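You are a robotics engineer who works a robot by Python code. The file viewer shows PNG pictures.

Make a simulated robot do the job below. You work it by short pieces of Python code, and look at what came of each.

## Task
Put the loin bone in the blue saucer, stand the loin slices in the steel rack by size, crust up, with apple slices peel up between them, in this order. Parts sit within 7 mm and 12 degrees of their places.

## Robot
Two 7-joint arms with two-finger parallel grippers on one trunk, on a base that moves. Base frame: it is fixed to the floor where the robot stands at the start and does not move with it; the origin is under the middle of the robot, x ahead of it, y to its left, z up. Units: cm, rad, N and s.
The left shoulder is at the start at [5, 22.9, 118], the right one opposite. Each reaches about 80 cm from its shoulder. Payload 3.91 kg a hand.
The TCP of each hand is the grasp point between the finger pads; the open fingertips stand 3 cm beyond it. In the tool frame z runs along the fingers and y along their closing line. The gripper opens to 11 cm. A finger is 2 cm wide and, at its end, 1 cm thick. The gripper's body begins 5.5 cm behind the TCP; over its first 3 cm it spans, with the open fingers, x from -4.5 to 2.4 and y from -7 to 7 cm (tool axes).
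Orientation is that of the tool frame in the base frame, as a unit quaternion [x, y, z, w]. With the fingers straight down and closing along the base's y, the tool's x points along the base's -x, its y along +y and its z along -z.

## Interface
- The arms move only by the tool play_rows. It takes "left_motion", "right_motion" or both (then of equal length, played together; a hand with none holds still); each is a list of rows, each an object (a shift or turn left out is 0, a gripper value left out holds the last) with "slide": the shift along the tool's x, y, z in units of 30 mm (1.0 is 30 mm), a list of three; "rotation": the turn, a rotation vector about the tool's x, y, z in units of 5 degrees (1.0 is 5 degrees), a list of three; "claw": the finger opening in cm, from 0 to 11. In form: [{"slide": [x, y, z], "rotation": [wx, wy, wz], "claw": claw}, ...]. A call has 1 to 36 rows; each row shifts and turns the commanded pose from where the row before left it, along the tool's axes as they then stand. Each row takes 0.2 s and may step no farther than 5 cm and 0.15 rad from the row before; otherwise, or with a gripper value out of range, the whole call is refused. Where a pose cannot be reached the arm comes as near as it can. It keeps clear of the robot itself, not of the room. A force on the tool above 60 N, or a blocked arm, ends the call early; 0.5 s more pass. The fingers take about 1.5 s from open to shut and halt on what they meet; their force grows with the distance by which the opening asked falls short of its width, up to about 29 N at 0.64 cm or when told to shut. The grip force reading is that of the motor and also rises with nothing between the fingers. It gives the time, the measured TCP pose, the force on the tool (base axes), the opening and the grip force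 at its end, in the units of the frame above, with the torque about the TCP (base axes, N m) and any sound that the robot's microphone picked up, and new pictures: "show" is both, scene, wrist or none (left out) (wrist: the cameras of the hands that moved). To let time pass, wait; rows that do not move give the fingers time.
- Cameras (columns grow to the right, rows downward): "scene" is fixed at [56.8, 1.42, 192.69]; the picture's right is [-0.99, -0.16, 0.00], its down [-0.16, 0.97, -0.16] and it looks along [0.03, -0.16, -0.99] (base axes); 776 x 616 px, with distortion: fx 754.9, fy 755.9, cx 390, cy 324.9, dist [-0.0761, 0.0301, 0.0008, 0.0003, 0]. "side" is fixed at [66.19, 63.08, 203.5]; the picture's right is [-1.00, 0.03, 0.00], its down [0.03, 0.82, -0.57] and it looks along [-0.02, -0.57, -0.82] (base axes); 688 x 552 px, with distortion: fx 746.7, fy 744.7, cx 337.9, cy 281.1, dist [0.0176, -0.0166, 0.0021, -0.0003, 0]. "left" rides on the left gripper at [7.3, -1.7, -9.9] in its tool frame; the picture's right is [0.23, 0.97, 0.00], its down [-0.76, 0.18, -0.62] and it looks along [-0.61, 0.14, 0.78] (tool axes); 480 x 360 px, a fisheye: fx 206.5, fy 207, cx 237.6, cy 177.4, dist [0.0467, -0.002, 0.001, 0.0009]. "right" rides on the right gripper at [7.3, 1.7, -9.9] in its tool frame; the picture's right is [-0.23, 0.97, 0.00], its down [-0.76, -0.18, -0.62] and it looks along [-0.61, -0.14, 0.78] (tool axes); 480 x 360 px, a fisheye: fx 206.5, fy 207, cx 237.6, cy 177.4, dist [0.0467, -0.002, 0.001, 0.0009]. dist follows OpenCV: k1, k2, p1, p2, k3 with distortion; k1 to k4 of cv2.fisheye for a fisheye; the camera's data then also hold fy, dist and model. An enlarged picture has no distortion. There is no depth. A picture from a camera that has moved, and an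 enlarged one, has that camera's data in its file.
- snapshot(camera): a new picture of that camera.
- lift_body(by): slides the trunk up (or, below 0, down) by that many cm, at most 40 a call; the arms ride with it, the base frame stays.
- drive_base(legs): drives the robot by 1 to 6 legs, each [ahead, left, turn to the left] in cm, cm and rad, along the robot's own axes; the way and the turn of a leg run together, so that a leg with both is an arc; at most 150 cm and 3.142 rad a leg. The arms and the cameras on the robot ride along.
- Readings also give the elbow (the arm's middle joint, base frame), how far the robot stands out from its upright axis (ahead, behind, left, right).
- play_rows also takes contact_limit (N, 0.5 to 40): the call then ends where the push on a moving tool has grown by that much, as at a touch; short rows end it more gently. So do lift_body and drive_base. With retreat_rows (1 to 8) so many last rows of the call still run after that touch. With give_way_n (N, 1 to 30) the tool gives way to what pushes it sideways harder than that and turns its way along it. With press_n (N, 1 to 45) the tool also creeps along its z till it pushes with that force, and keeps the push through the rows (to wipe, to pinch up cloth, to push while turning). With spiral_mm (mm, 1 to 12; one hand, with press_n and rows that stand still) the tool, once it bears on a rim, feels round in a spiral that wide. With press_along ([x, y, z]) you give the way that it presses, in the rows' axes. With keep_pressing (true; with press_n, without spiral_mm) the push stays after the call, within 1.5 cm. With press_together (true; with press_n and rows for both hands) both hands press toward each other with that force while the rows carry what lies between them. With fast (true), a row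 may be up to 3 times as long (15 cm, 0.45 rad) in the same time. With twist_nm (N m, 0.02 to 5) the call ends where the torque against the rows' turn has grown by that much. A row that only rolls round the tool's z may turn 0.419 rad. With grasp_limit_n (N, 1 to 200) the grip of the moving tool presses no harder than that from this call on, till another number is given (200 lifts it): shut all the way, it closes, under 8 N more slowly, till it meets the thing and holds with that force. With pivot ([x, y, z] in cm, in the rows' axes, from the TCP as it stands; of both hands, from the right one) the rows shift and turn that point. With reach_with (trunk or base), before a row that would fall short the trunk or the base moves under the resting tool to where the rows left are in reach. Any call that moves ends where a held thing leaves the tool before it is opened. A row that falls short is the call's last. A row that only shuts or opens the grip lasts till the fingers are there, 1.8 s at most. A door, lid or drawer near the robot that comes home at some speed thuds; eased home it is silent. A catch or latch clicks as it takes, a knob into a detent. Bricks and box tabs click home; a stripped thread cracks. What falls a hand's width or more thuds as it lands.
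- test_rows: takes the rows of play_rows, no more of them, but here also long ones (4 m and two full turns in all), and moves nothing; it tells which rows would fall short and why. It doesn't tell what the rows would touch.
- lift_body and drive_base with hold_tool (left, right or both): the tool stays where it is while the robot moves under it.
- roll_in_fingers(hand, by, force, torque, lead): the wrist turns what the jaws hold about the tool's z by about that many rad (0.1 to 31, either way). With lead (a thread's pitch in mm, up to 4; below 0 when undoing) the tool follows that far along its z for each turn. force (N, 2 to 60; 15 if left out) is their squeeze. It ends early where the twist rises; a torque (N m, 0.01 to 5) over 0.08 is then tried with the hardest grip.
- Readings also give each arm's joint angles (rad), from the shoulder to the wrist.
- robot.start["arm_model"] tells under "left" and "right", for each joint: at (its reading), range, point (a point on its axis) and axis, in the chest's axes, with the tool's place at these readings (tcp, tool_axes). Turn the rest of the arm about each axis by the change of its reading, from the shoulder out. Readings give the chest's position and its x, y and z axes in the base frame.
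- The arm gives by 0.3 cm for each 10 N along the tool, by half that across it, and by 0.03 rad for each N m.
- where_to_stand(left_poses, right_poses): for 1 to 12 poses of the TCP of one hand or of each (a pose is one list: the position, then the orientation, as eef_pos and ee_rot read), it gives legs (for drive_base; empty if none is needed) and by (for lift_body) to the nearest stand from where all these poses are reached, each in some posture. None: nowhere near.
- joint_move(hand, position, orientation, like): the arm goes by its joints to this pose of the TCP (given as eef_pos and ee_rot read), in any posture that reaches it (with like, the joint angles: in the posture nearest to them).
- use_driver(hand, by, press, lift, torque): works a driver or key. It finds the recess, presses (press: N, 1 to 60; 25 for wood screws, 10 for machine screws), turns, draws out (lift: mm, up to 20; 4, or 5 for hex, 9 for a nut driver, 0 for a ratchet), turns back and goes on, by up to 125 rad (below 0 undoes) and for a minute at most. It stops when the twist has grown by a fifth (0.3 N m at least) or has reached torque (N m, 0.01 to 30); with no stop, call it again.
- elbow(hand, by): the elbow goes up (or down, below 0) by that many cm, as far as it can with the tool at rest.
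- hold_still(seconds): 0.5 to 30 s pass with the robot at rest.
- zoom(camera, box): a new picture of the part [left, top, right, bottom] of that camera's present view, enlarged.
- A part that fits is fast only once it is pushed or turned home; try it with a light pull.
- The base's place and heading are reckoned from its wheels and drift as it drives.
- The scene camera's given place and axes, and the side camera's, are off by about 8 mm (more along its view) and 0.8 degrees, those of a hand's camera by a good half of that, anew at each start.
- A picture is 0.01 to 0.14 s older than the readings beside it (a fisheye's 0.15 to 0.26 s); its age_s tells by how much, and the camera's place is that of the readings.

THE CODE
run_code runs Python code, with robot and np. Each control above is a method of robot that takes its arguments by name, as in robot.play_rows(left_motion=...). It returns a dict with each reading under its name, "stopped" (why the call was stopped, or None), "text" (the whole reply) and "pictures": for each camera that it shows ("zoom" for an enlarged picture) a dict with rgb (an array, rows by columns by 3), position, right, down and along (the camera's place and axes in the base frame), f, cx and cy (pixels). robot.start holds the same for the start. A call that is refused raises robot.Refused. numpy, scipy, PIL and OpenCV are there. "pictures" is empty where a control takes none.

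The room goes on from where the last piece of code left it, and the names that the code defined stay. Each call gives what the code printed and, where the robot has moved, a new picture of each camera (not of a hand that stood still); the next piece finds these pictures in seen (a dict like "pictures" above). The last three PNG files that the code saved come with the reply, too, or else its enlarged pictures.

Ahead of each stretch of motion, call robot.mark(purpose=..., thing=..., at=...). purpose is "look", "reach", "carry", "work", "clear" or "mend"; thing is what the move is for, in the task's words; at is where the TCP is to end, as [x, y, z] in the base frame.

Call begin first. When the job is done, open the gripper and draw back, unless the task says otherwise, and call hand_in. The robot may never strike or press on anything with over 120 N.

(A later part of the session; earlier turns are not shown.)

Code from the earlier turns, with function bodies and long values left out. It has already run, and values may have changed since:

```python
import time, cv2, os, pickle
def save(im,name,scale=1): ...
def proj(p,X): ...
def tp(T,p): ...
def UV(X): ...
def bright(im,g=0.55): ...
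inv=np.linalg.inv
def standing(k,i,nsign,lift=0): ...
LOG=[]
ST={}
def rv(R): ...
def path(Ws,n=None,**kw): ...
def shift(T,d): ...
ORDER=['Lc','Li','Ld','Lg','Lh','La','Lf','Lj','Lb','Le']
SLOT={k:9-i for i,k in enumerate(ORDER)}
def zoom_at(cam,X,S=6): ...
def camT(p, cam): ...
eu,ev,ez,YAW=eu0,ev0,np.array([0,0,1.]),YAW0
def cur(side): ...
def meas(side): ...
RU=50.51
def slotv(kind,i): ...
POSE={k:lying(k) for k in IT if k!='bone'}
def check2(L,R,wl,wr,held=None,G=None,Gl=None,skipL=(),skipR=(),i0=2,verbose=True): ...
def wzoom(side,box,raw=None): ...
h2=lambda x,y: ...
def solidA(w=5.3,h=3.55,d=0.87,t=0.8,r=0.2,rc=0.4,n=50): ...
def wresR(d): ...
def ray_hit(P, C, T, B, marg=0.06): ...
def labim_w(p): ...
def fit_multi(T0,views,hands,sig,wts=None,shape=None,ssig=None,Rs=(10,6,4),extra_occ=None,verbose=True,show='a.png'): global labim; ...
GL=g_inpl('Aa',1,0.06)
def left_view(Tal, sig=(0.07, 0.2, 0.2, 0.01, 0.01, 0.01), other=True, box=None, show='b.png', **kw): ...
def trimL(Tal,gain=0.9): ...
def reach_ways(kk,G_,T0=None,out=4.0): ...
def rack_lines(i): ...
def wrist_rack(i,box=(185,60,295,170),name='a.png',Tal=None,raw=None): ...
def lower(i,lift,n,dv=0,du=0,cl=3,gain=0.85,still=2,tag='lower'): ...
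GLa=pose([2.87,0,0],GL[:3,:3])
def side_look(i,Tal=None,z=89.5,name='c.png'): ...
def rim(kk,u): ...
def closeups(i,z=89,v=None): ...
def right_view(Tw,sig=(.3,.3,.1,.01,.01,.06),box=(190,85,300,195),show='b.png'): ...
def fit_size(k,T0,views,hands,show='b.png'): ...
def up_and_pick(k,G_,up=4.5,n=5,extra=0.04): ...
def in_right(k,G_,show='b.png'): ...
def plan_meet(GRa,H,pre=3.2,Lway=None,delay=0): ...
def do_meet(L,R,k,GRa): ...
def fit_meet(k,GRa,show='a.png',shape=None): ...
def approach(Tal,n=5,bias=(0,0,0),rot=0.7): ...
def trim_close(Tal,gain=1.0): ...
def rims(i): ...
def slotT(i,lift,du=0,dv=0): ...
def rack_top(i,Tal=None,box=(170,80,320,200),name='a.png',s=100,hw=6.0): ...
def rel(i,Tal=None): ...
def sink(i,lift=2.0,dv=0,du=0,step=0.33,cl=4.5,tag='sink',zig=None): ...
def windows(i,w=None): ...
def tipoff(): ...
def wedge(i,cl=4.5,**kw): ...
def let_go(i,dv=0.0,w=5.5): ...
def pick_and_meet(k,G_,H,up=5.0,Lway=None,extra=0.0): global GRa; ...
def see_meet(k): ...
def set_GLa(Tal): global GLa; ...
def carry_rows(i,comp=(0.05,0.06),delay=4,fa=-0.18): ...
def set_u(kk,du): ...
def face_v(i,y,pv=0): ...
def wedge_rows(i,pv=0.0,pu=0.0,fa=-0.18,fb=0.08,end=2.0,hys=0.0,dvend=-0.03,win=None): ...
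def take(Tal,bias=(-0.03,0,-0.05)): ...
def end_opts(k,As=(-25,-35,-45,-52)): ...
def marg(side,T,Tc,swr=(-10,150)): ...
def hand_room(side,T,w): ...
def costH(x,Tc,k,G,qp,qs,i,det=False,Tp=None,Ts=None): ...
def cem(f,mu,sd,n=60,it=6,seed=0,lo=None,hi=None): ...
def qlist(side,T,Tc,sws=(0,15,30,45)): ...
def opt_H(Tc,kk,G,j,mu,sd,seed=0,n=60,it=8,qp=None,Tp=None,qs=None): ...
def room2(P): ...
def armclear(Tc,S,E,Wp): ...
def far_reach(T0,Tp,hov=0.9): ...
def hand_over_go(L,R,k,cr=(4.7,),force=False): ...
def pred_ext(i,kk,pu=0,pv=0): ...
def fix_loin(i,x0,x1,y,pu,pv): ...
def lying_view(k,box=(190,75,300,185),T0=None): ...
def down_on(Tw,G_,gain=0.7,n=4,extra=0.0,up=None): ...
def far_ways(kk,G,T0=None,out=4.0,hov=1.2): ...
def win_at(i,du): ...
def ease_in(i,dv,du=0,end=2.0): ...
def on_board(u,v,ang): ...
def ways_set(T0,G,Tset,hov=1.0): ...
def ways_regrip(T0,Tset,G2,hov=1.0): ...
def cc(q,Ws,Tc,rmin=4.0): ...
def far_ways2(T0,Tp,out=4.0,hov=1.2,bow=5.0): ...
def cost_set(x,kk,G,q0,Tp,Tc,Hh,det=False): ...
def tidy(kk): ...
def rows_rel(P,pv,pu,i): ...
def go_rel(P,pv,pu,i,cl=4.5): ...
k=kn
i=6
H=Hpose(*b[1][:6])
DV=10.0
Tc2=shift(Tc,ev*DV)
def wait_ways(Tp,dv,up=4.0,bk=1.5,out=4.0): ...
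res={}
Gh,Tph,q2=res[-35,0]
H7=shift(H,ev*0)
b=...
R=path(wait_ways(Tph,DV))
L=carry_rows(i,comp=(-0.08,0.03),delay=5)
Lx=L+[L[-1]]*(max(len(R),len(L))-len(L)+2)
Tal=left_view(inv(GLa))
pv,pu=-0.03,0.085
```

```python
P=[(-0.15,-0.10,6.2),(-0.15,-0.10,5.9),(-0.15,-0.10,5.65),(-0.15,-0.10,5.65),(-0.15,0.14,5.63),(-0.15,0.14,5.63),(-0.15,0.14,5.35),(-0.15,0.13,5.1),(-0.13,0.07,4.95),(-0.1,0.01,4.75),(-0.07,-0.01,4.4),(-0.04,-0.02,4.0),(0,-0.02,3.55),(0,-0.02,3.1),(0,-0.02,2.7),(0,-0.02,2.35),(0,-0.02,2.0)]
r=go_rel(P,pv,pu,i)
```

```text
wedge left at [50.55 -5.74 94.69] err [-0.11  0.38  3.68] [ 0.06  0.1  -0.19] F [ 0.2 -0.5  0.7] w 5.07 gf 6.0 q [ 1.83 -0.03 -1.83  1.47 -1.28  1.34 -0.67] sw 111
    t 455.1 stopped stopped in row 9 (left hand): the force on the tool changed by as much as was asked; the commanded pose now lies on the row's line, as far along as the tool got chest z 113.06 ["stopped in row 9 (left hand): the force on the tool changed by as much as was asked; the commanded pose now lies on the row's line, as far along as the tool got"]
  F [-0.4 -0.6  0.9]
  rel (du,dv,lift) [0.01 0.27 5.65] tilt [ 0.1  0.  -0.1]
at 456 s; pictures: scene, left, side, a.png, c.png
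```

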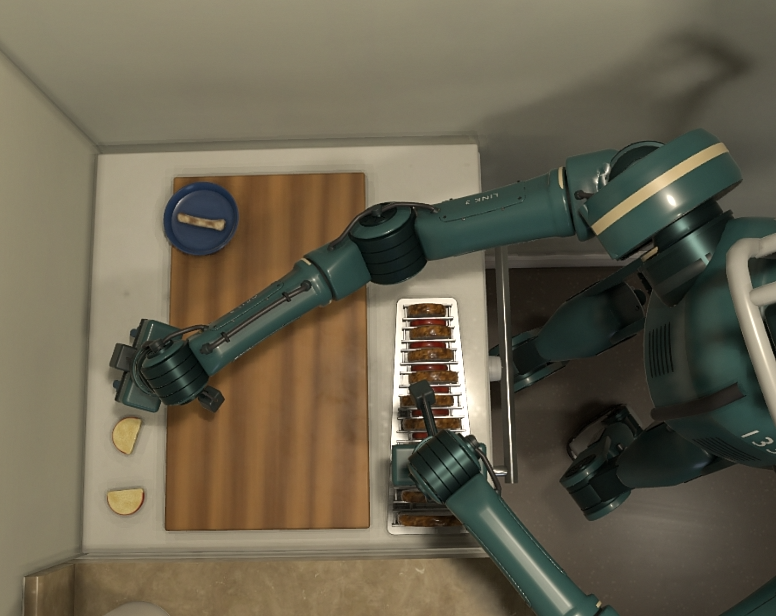

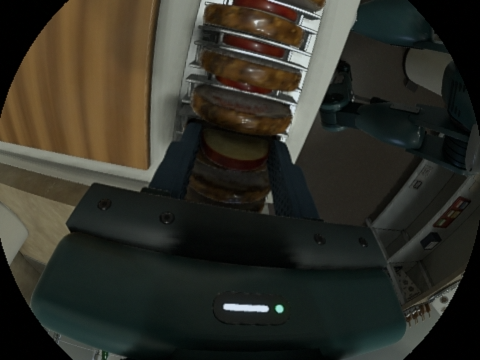

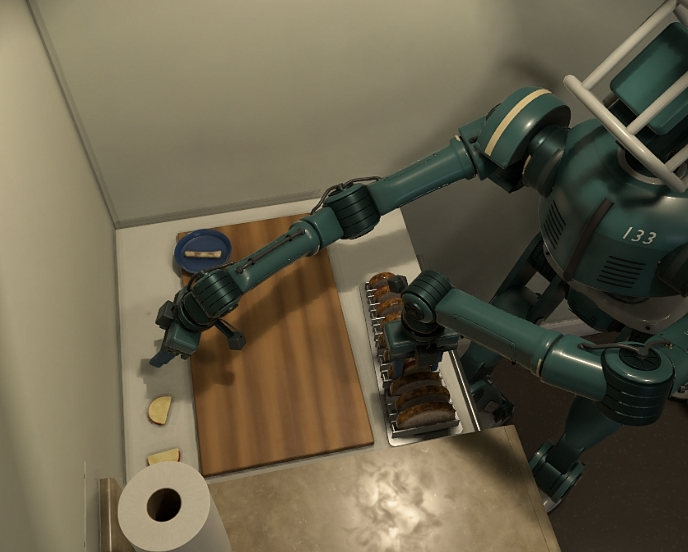

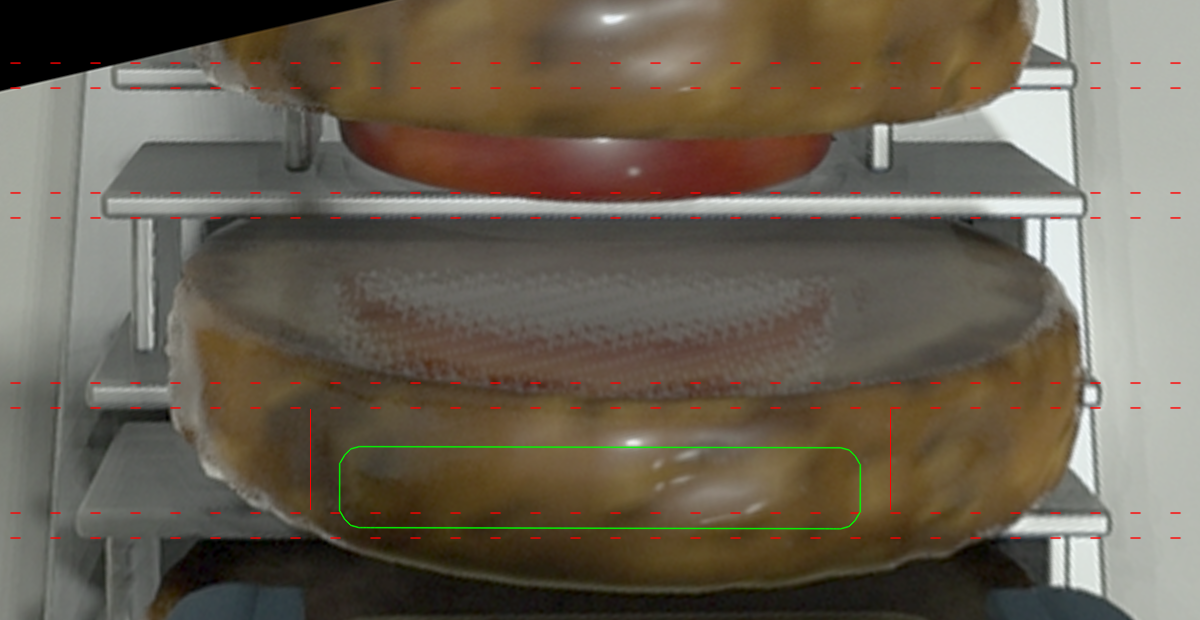

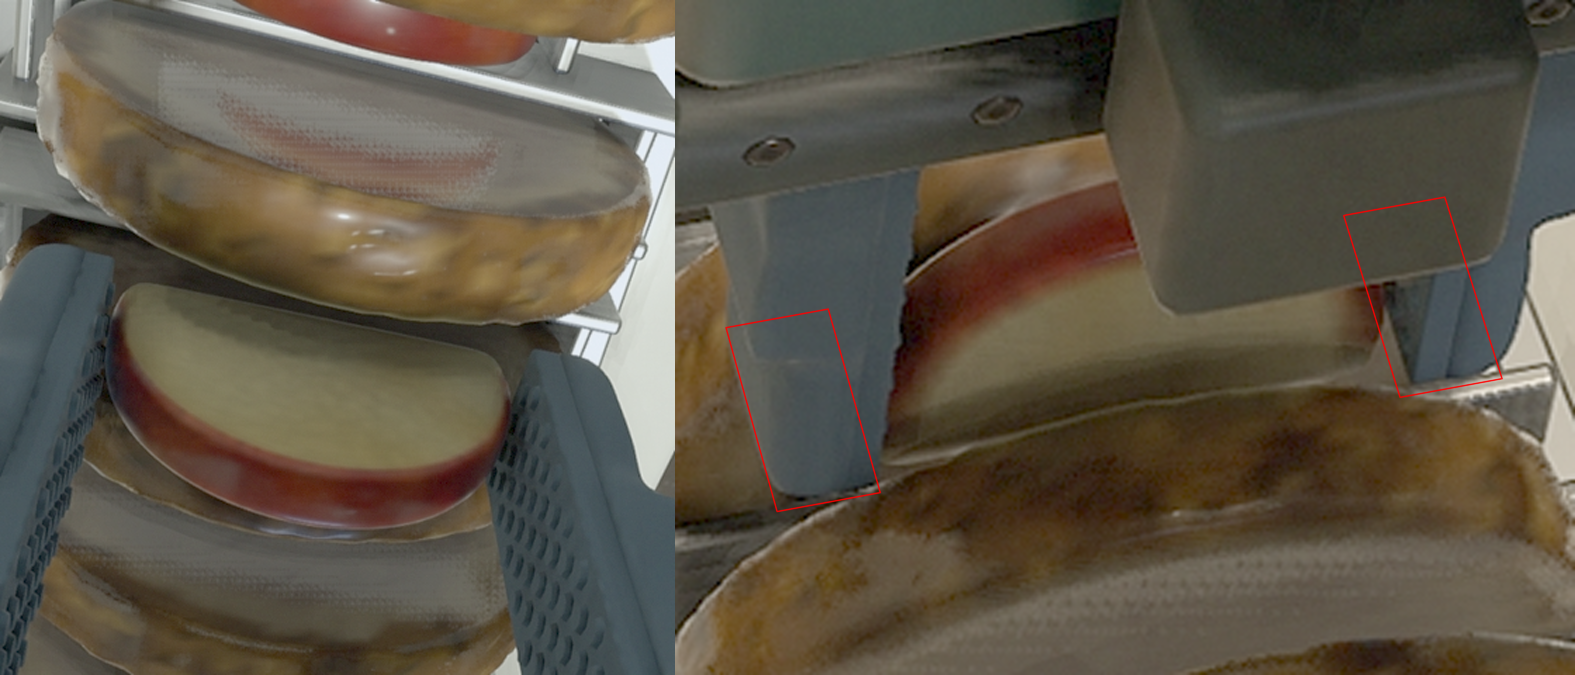

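```python
def tipviews(i,name='a.png'):
    T=meas('left'); w=ST['left_width']/2; ims=[]
    V=camT(zoom_at('side',tp(T,[0,0,3])[0],6),'side'); row=[]
    for s in(-1,1):
        c=proj(V,tp(T,[[0,s*(w+0.3),3]]))[0]; x,y=int(c[0])-50,int(c[1])-45
        im=cv2.resize(bright(V['rgb'],0.45)[y:y+100,x:x+100],None,fx=6,fy=6,interpolation=cv2.INTER_CUBIC); row.append(im)
    ims.append(np.hstack(row)); row=[]
    for box in([180,100,230,150],[255,115,305,165]):
        q=wzoom('left',box); row.append(cv2.resize(bright(q['rgb'],0.45),(600,600),interpolation=cv2.INTER_CUBIC))
    ims.append(np.hstack(row)); save(np.vstack(ims),name)
tipviews(i)
print(LOG[-2][1].get('text') if 'text' in LOG[-2][1] else r['text'])
print(UV(cur('left')[:3,3]),UV(meas('left')[:3,3]))
```

```text
t: 455.1
left_eef_pos: [50.26, 3.86, 94.96]
left_ee_rot: [0.771, -0.636, -0.001, 0.001]
left_contact_force: [0.3, -0.5, 0.7]
left_torque: [0.01, -0.01, 0.0]
left_width: 5.07
left_finger_force: 6.0
left_joint angles: [1.826, -0.03, -1.833, 1.47, -1.283, 1.34, -0.67]
left_elbow: [26.98, 21.62, 120.24]
right_eef_pos: [93.1, -2.35, 92.2]
right_ee_rot: [0.051, 0.953, -0.016, 0.299]
right_contact_force: [0.6, 0.5, -0.4]
right_torque: [-0.01, 0.01, 0.01]
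right_width: 6.37
right_finger_force: 0.0
right_joint angles: [1.166, 0.431, -0.637, 0.784, 0.286, -1.391, 0.911]
right_elbow: [60.81, -22.1, 103.23]
left joints allow a turn about the tool's z of: [2.269, -4.014]
trunk travel left (down, up): [-35.1, 15.2]
robot x, y, heading: [13.69, -17.23, 0.722]
stands out: [73.8, 29.5, 29.5, 46.3]
chest position: [13.89, -16.81, 113.06]
chest axes: [[0.75, 0.6615, 0.0], [-0.6615, 0.75, 0.0], [0.0, 0.0, 1.0]]
stops so far: 1
stopped in row 9 (left hand): the force on the tool changed by as much as was asked; the commanded pose now lies on the row's line, as far along as the tool got
[50.55  -5.74  94.686] [50.568 -5.721 94.654]
at 456 s; pictures: a.png
```

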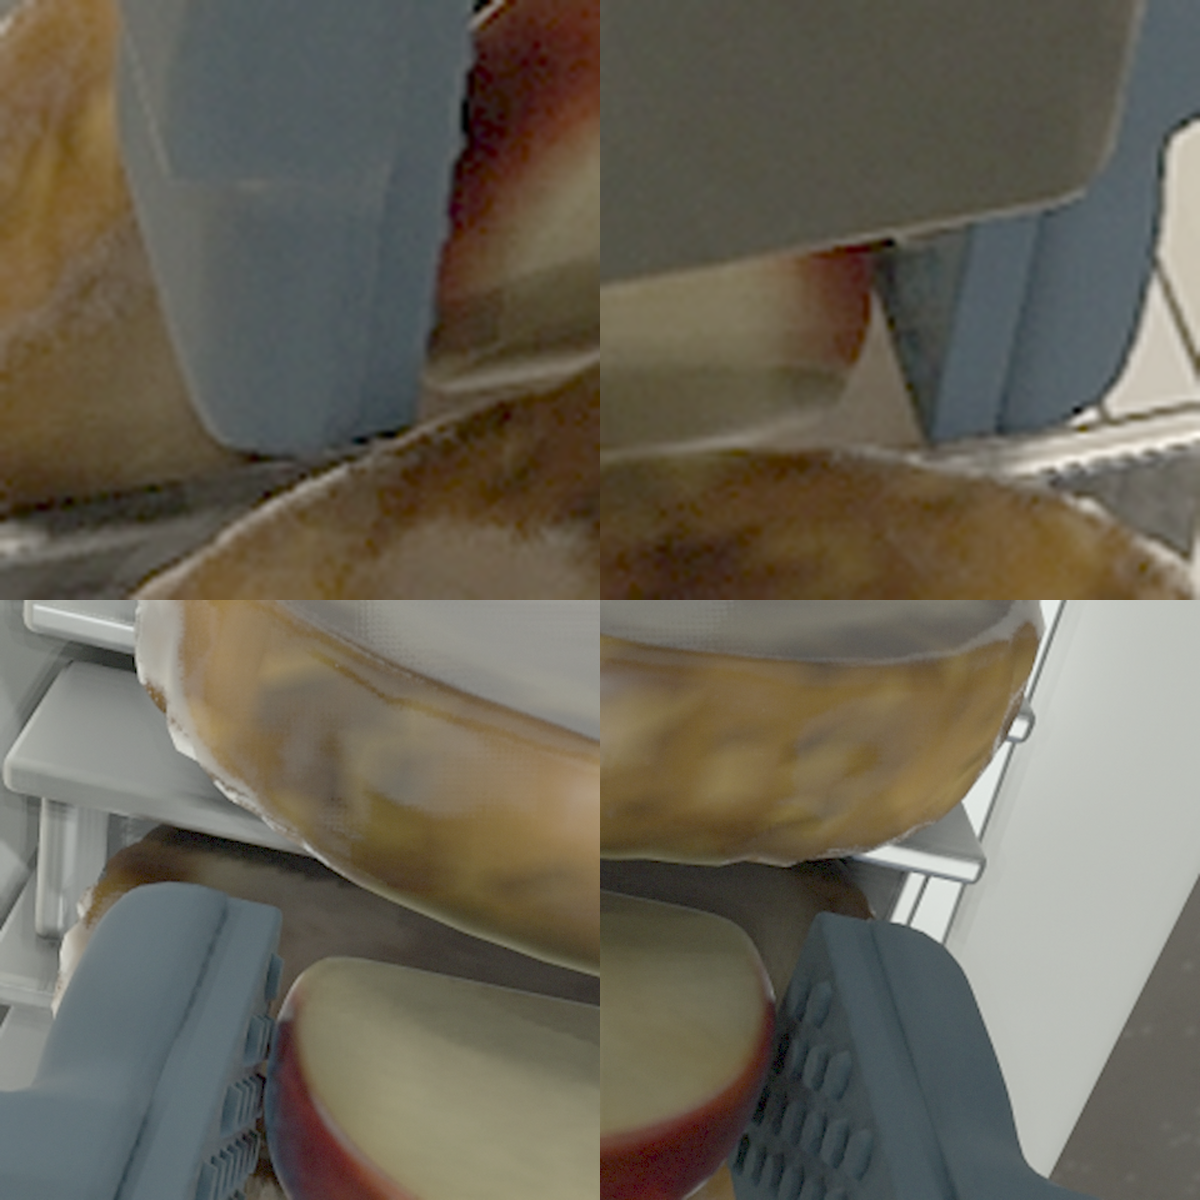

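```python
print(face_v(i,591,0.0),pred_ext(i,'Lg',0.05,0.0))
for tag,d in LOG[-60:]:
    if tag in('wedge','in','carry','open') and d['t']>380:
        T=d['T']['left'] if 'T' in d else None
        print(tag,d['t'],UV(np.array(d['left_eef_pos'])).round(2), 'cmd',UV(d['CMD']['left'][:3,3]).round(2) if 'CMD' in d else None,UV(d['left_contact_force']).round(1),(d.get('stopped') or '')[:20])
```

```text
-0.8903191794147052 (169, 1085, 590)
carry 385.3 [ 50.95 -11.6   95.23] cmd [ 50.79 -11.53  95.27] [-0.1  0.3  0.1] 
wedge 388.5 [ 50.38 -11.32  91.82] cmd [ 50.38 -11.29  91.75] [-0.3 -0.8 -0.5] stopped in row 13 (l
in 390.5 [ 50.53 -11.24  91.06] cmd [ 50.46 -11.39  91.07] [-0.2 -1.5  0.9] 
open 391.7 [ 50.52 -11.26  91.05] cmd [ 50.47 -11.41  91.07] [ 0.1 -0.3  0.2] 
carry 409.4 [50.44 -8.18 95.33] cmd [50.23 -8.3  95.34] [-0.3 -0.9  0.8] 
wedge 411.1 [50.23 -7.83 94.6 ] cmd [50.23 -7.88 94.63] [-0.4 -0.3  0.3] stopped in row 6 (le
wedge 413.2 [50.13 -7.96 94.44] cmd [50.16 -7.97 94.48] [-1.   0.1  0.7] stopped in row 5 (le
wedge 417.4 [50.23 -8.06 93.96] cmd [50.19 -8.08 93.99] [1.  0.4 0.2] stopped in row 6 (le
wedge 420.2 [50.55 -8.33 91.12] cmd [50.41 -8.27 91.14] [0.5 2.3 0.8] 
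open 421.4 [50.54 -8.32 91.1 ] cmd [50.41 -8.24 91.14] [-0.1  0.8  0.1] 
open 432.1 [50.37 -8.1  98.18] cmd [50.41 -8.24 98.16] [-0.8  0.1  0.5] 
carry 452.8 [50.08 -5.05 95.71] cmd [50.14 -5.1  95.76] [ 0.7 -0.4 -1. ] 
wedge 455.1 [50.19 -4.66 94.96] cmd [50.25 -4.7  94.97] [ 0.2 -0.5  0.7] stopped in row 9 (le
at 456 s; pictures: none, as the robot has not moved
```

```python
pv,pu=0.0,0.05
r=go_rel([(-0.1,0.15,5.66),(-0.1,0.13,5.55)],pv,pu,i)
```

```text
wedge left at [50.48 -5.94 94.49] err [-0.02 -0.06 -0.1 ] [ 0.06 -0.07  0.04] F [-0.1  0.3  1.7] w 5.07 gf 6.6 q [ 1.82 -0.03 -1.84  1.47 -1.29  1.34 -0.66] sw 111
    t 456.5 stopped None chest z 113.06 []
  F [-0.1  0.3  1.7]
  rel (du,dv,lift) [-0.09  0.05  5.49] tilt [ 0.1  0.  -0.2]
at 457 s; pictures: scene, side, a.png, c.png
```

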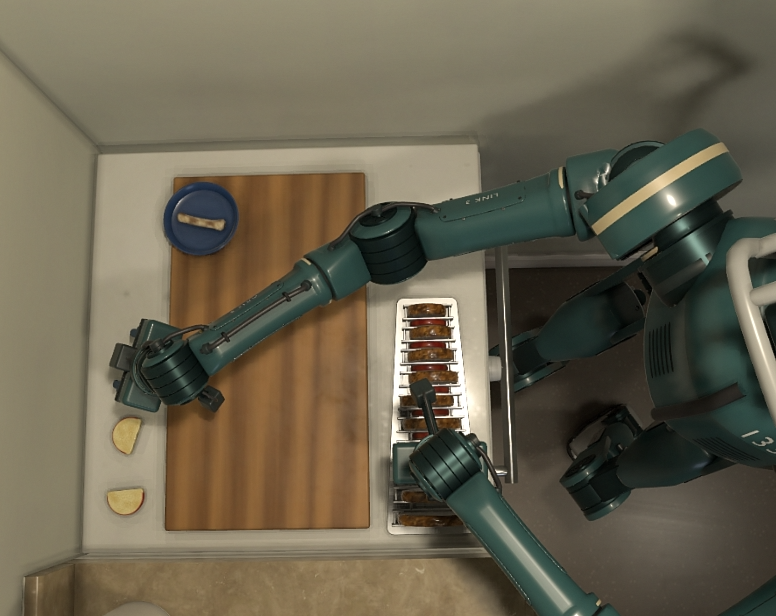

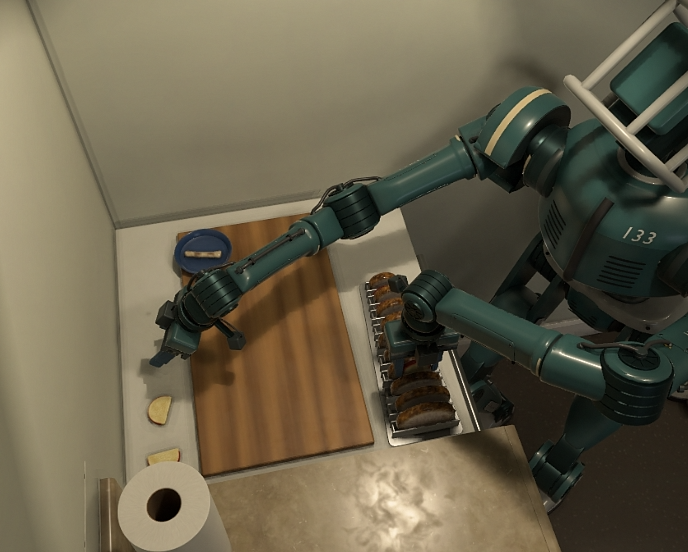

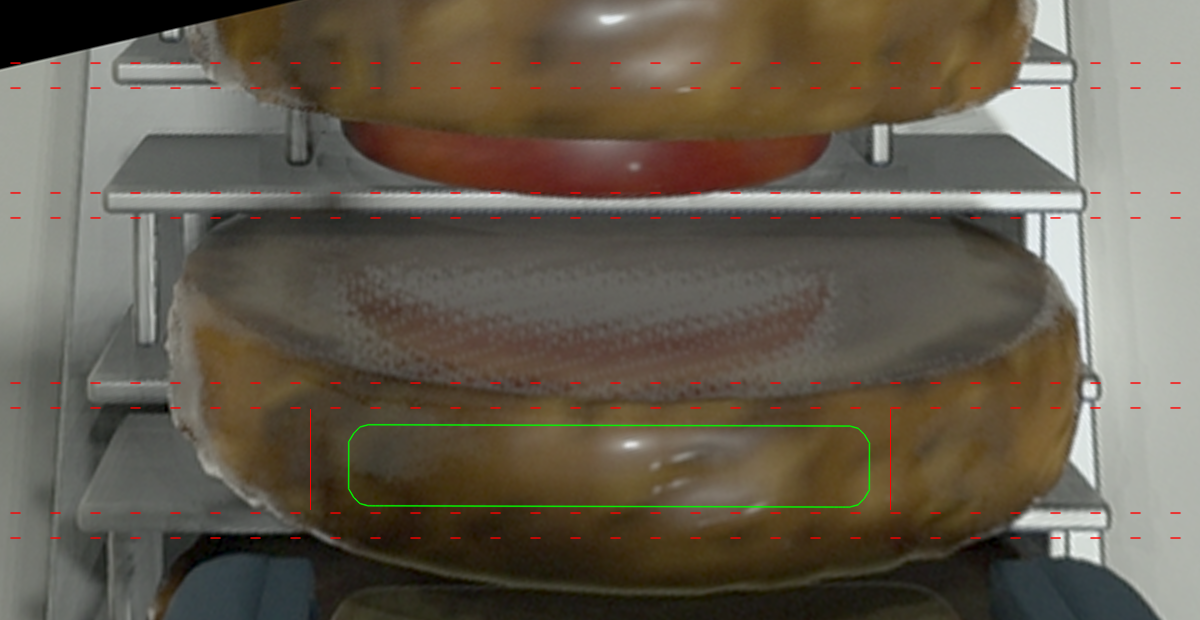

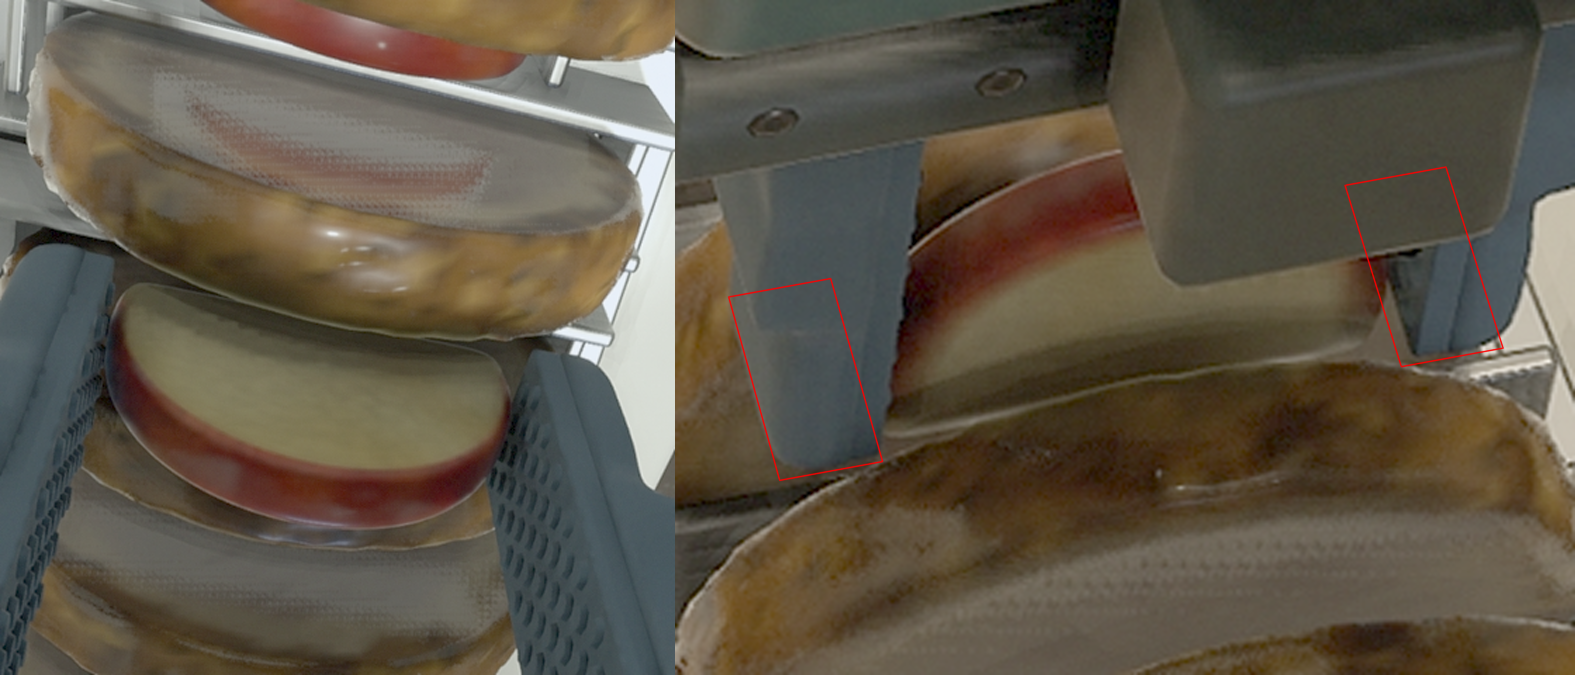

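```python
pv,pu=-0.055,0.05
P=[(-0.14,0.105,5.3),(-0.14,0.10,5.05),(-0.13,0.07,4.8),(-0.1,0.03,4.5),(-0.07,0.01,4.15),(-0.04,0.0,3.8),(-0.03,0.0,3.45),(-0.03,0.0,3.1),(-0.03,0.0,2.7),(-0.03,0.0,2.35),(-0.03,0.0,2.0)]
r=go_rel(P,pv,pu,i)
```

```text
wedge left at [50.48 -5.82 94.37] err [-0.12  0.17  3.28] [-0.02  0.04  0.03] F [-0.5 -0.2  1.1] w 5.06 gf 6.1 q [ 1.82 -0.03 -1.84  1.48 -1.29  1.34 -0.66] sw 111
    t 457.6 stopped stopped in row 3 (left hand): the force on the tool changed by as much as was asked; the commanded pose now lies on the row's line, as far along as the tool got chest z 113.06 ["stopped in row 3 (left hand): the force on the tool changed by as much as was asked; the commanded pose now lies on the row's line, as far along as the tool got"]
  F [ 0.8 -0.6 -0.4]
  rel (du,dv,lift) [-0.13  0.18  5.34] tilt [ 0.   0.1 -0.2]
at 458 s; pictures: scene, side, a.png, c.png
```

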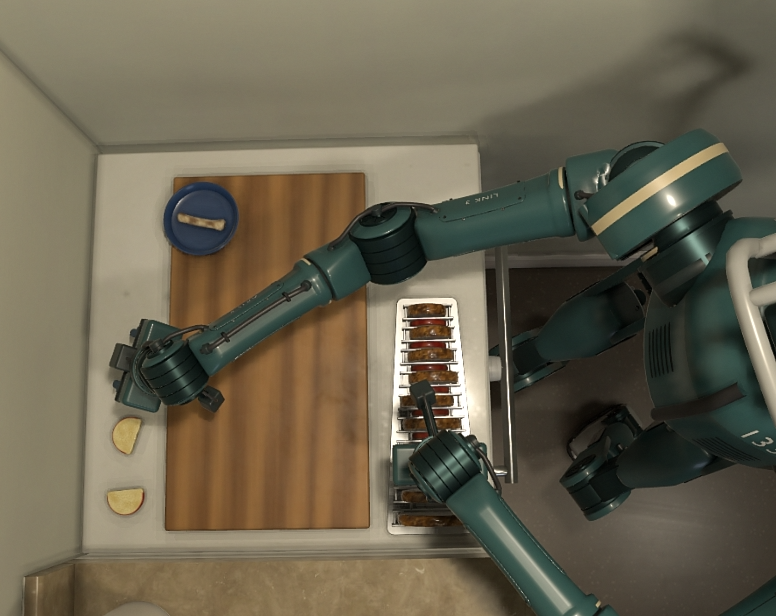

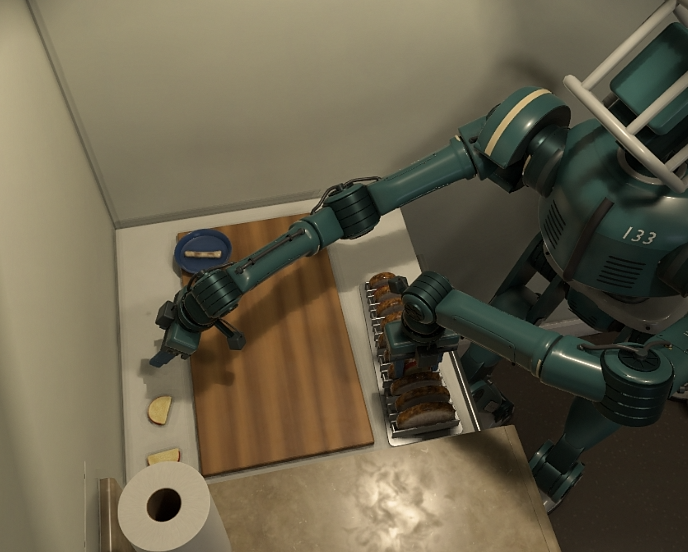

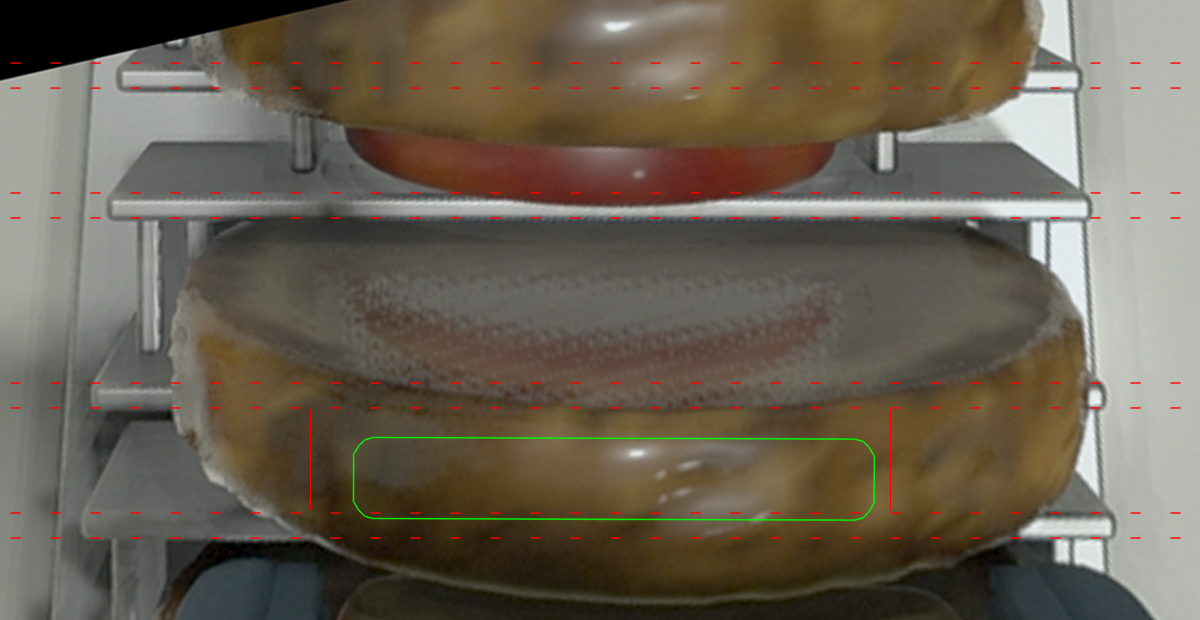

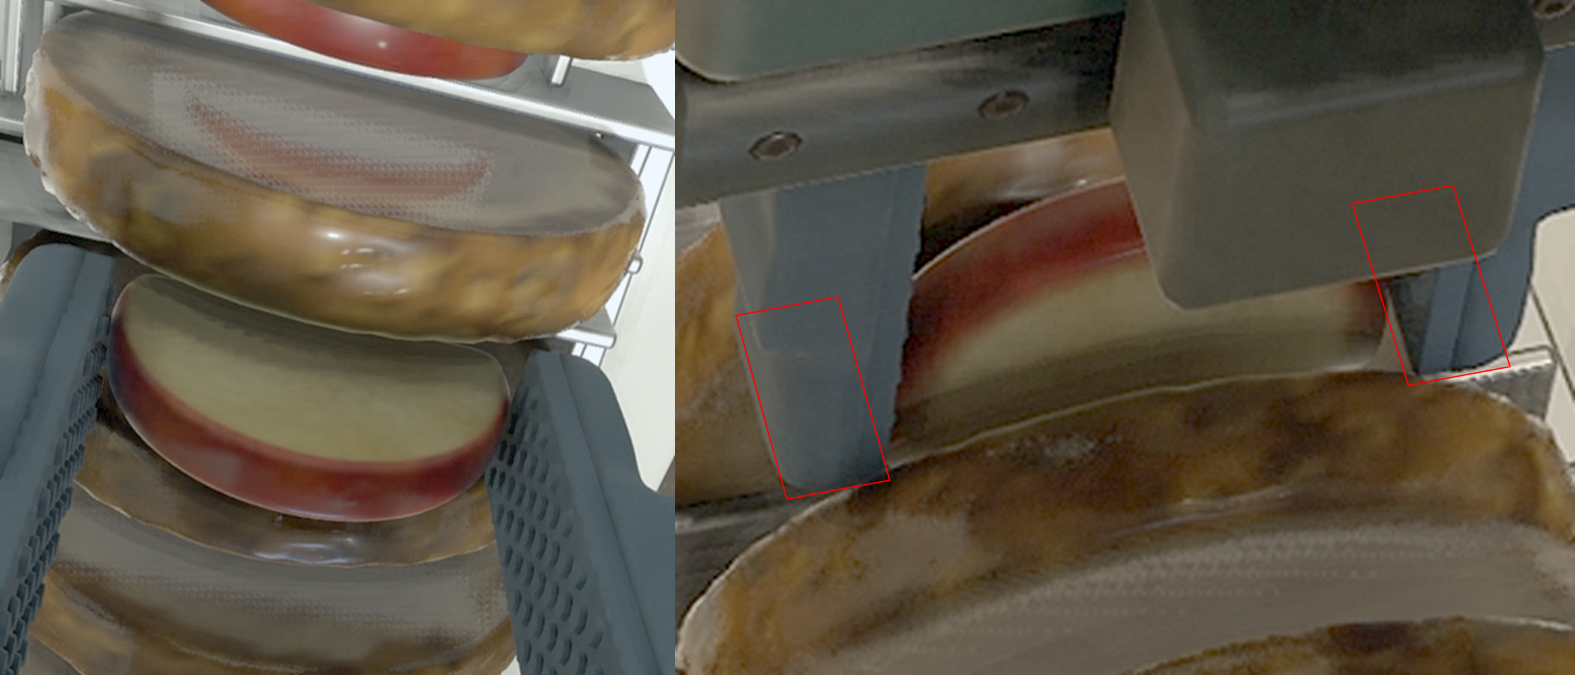

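```python
Tal=left_view(inv(GLa)); print(Tal[:3,3].round(2))
pv,pu=0.03,0.005
print(face_v(i,603,pv),pred_ext(i,'Lg',pu,pv))
tipviews(i)
```

```text
shift [-0.15 -0.03 -0.08] turn [0.1 0.3 0.3] n [79] inl 0.65 
  in left hand: off-plane -0.08 along -0.03 past -0.14 tilt [ 0.3  0.3 -0.1]
[-0.08 -0.03  3.14]
-0.8925779477211531 (172, 1090, 603)
at 458 s; pictures: b.png, a.png
```

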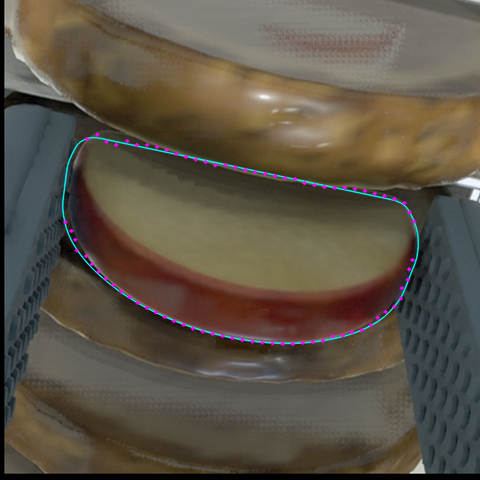

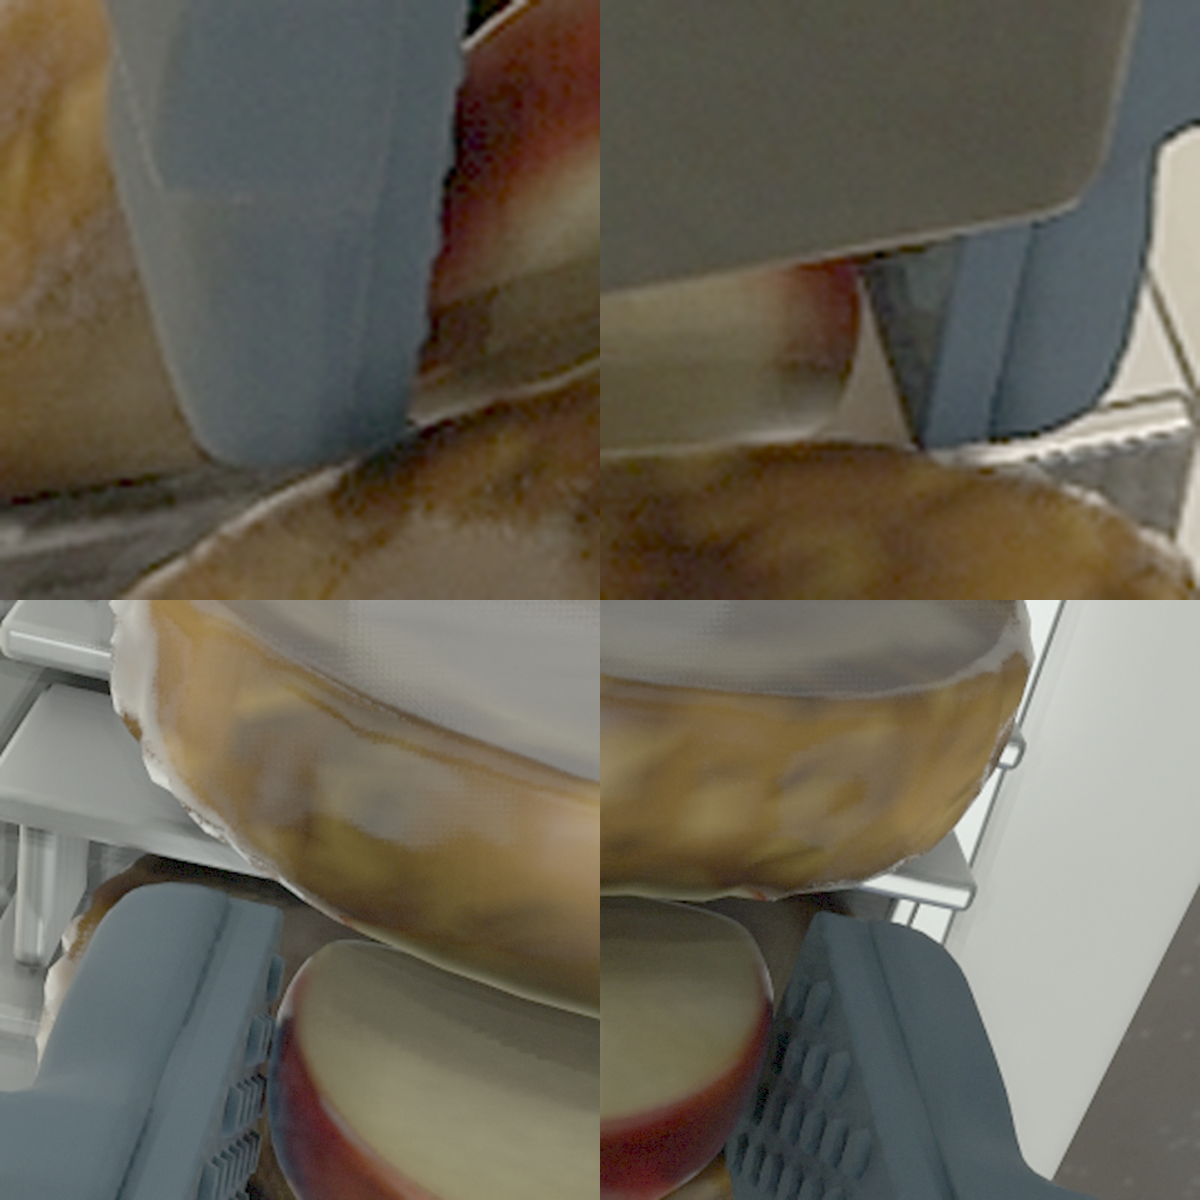

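```python
T=inv(GL).copy(); T[:3,3]=[-0.01,0,3.12]; GLa=inv(T); print(rel(i),tipoff())
z0=rel(i)[2]
P=[(-0.08,0.06,z0-0.01),(-0.07,-0.02,z0-0.06),(-0.07,-0.04,z0-0.2),(-0.07,-0.04,z0-0.45),(-0.06,-0.04,4.45),(-0.04,-0.04,4.1),(-0.03,-0.03,3.7),(-0.03,-0.02,3.3),(-0.03,-0.02,2.9),(-0.03,-0.02,2.55),(-0.03,-0.02,2.25),(-0.03,-0.02,1.95)]
r=go_rel(P,pv,pu,i,cl=4.0)
```

```text
[-0.135  0.192  5.208] 0.8800000000000001
  wedge left at [50.54 -6.03 94.31] err [-0.05 -0.03  3.2 ] [ 0.03 -0.05  0.04] F [ 0.8 -1.1 -0.2] w 5.04 gf 6.0 q [ 1.82 -0.04 -1.84  1.47 -1.29  1.34 -0.66] sw 111
    t 459.5 stopped stopped in row 5 (left hand): the force on the tool changed by as much as was asked; the commanded pose now lies on the row's line, as far along as the tool got chest z 113.06 ["stopped in row 5 (left hand): the force on the tool changed by as much as was asked; the commanded pose now lies on the row's line, as far along as the tool got"]
  F [-0.3  0.5  0.9]
  rel (du,dv,lift) [-0.03 -0.02  5.19] tilt [ 0.1  0.1 -0.1]
at 460 s; pictures: scene, side, a.png, c.png
```

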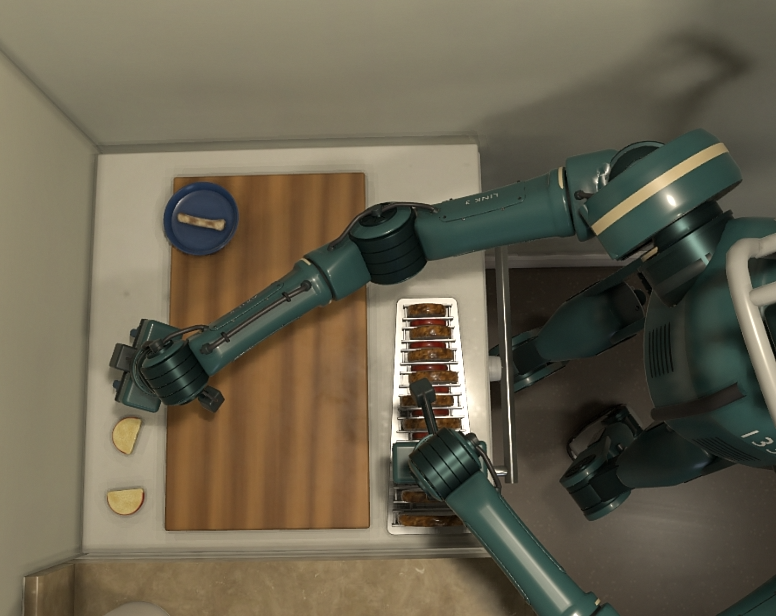

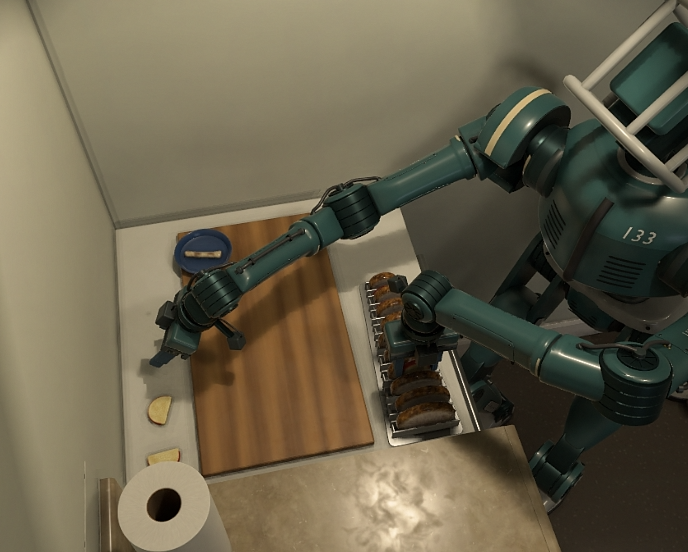

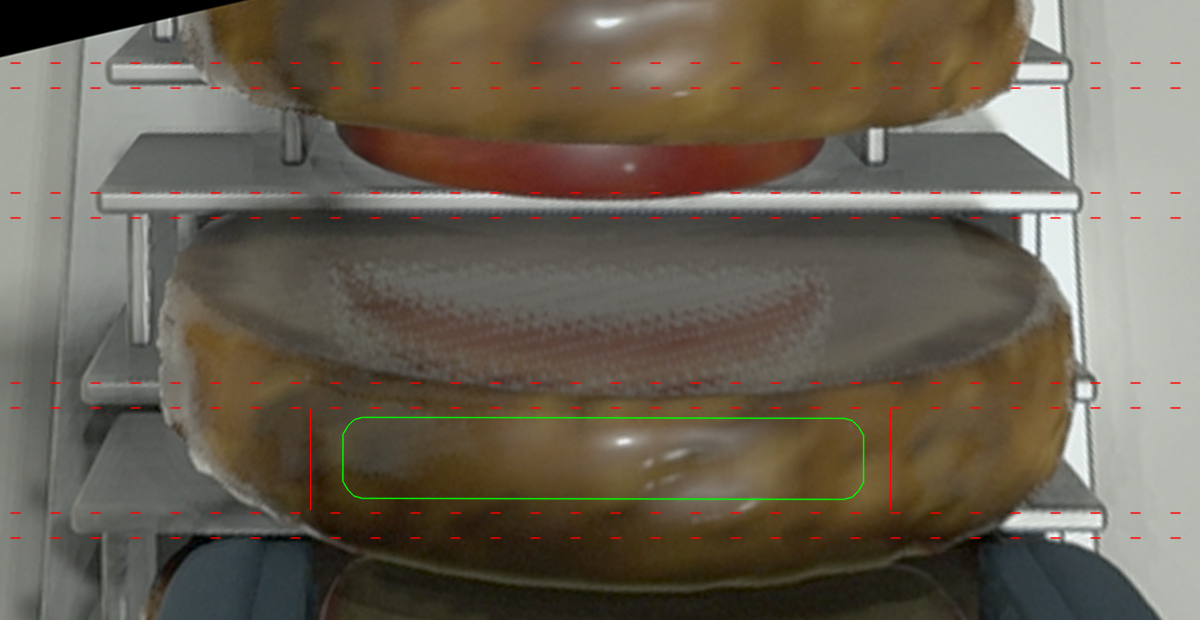

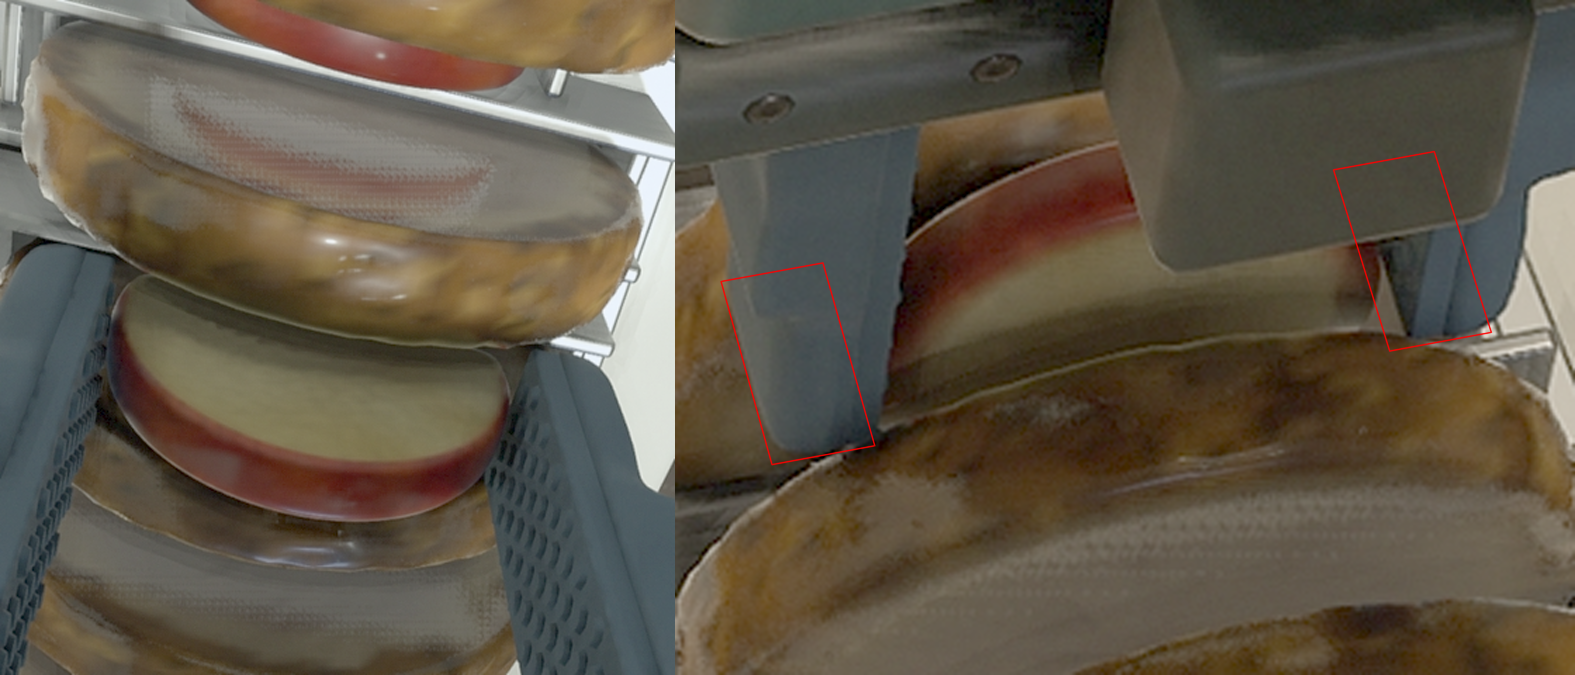

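```python
pv,pu=-0.045,0.105
print('Lg face',face_v(i,589,pv))
z0=rel(i)[2]
r=go_rel([(-0.1,0.12,z0+0.04),(-0.1,0.22,z0+0.07),(-0.1,0.31,z0+0.10),(-0.1,0.31,z0+0.10)],pv,pu,i,cl=3.5)
```

```text
Lg face -0.982557454823687
  wedge left at [50.43 -5.79 94.31] err [-0.14 -0.06 -0.1 ] [-0.03  0.04 -0.08] F [-0.3 -0.2 -0.6] w 5.05 gf 5.8 q [ 1.82 -0.03 -1.84  1.48 -1.29  1.34 -0.66] sw 111
    t 461.4 stopped None chest z 113.06 []
  F [-0.3 -0.2 -0.6]
  rel (du,dv,lift) [-0.14  0.21  5.18] tilt [ 0.   0.1 -0.2]
at 461 s; pictures: scene, side, a.png, c.png
```

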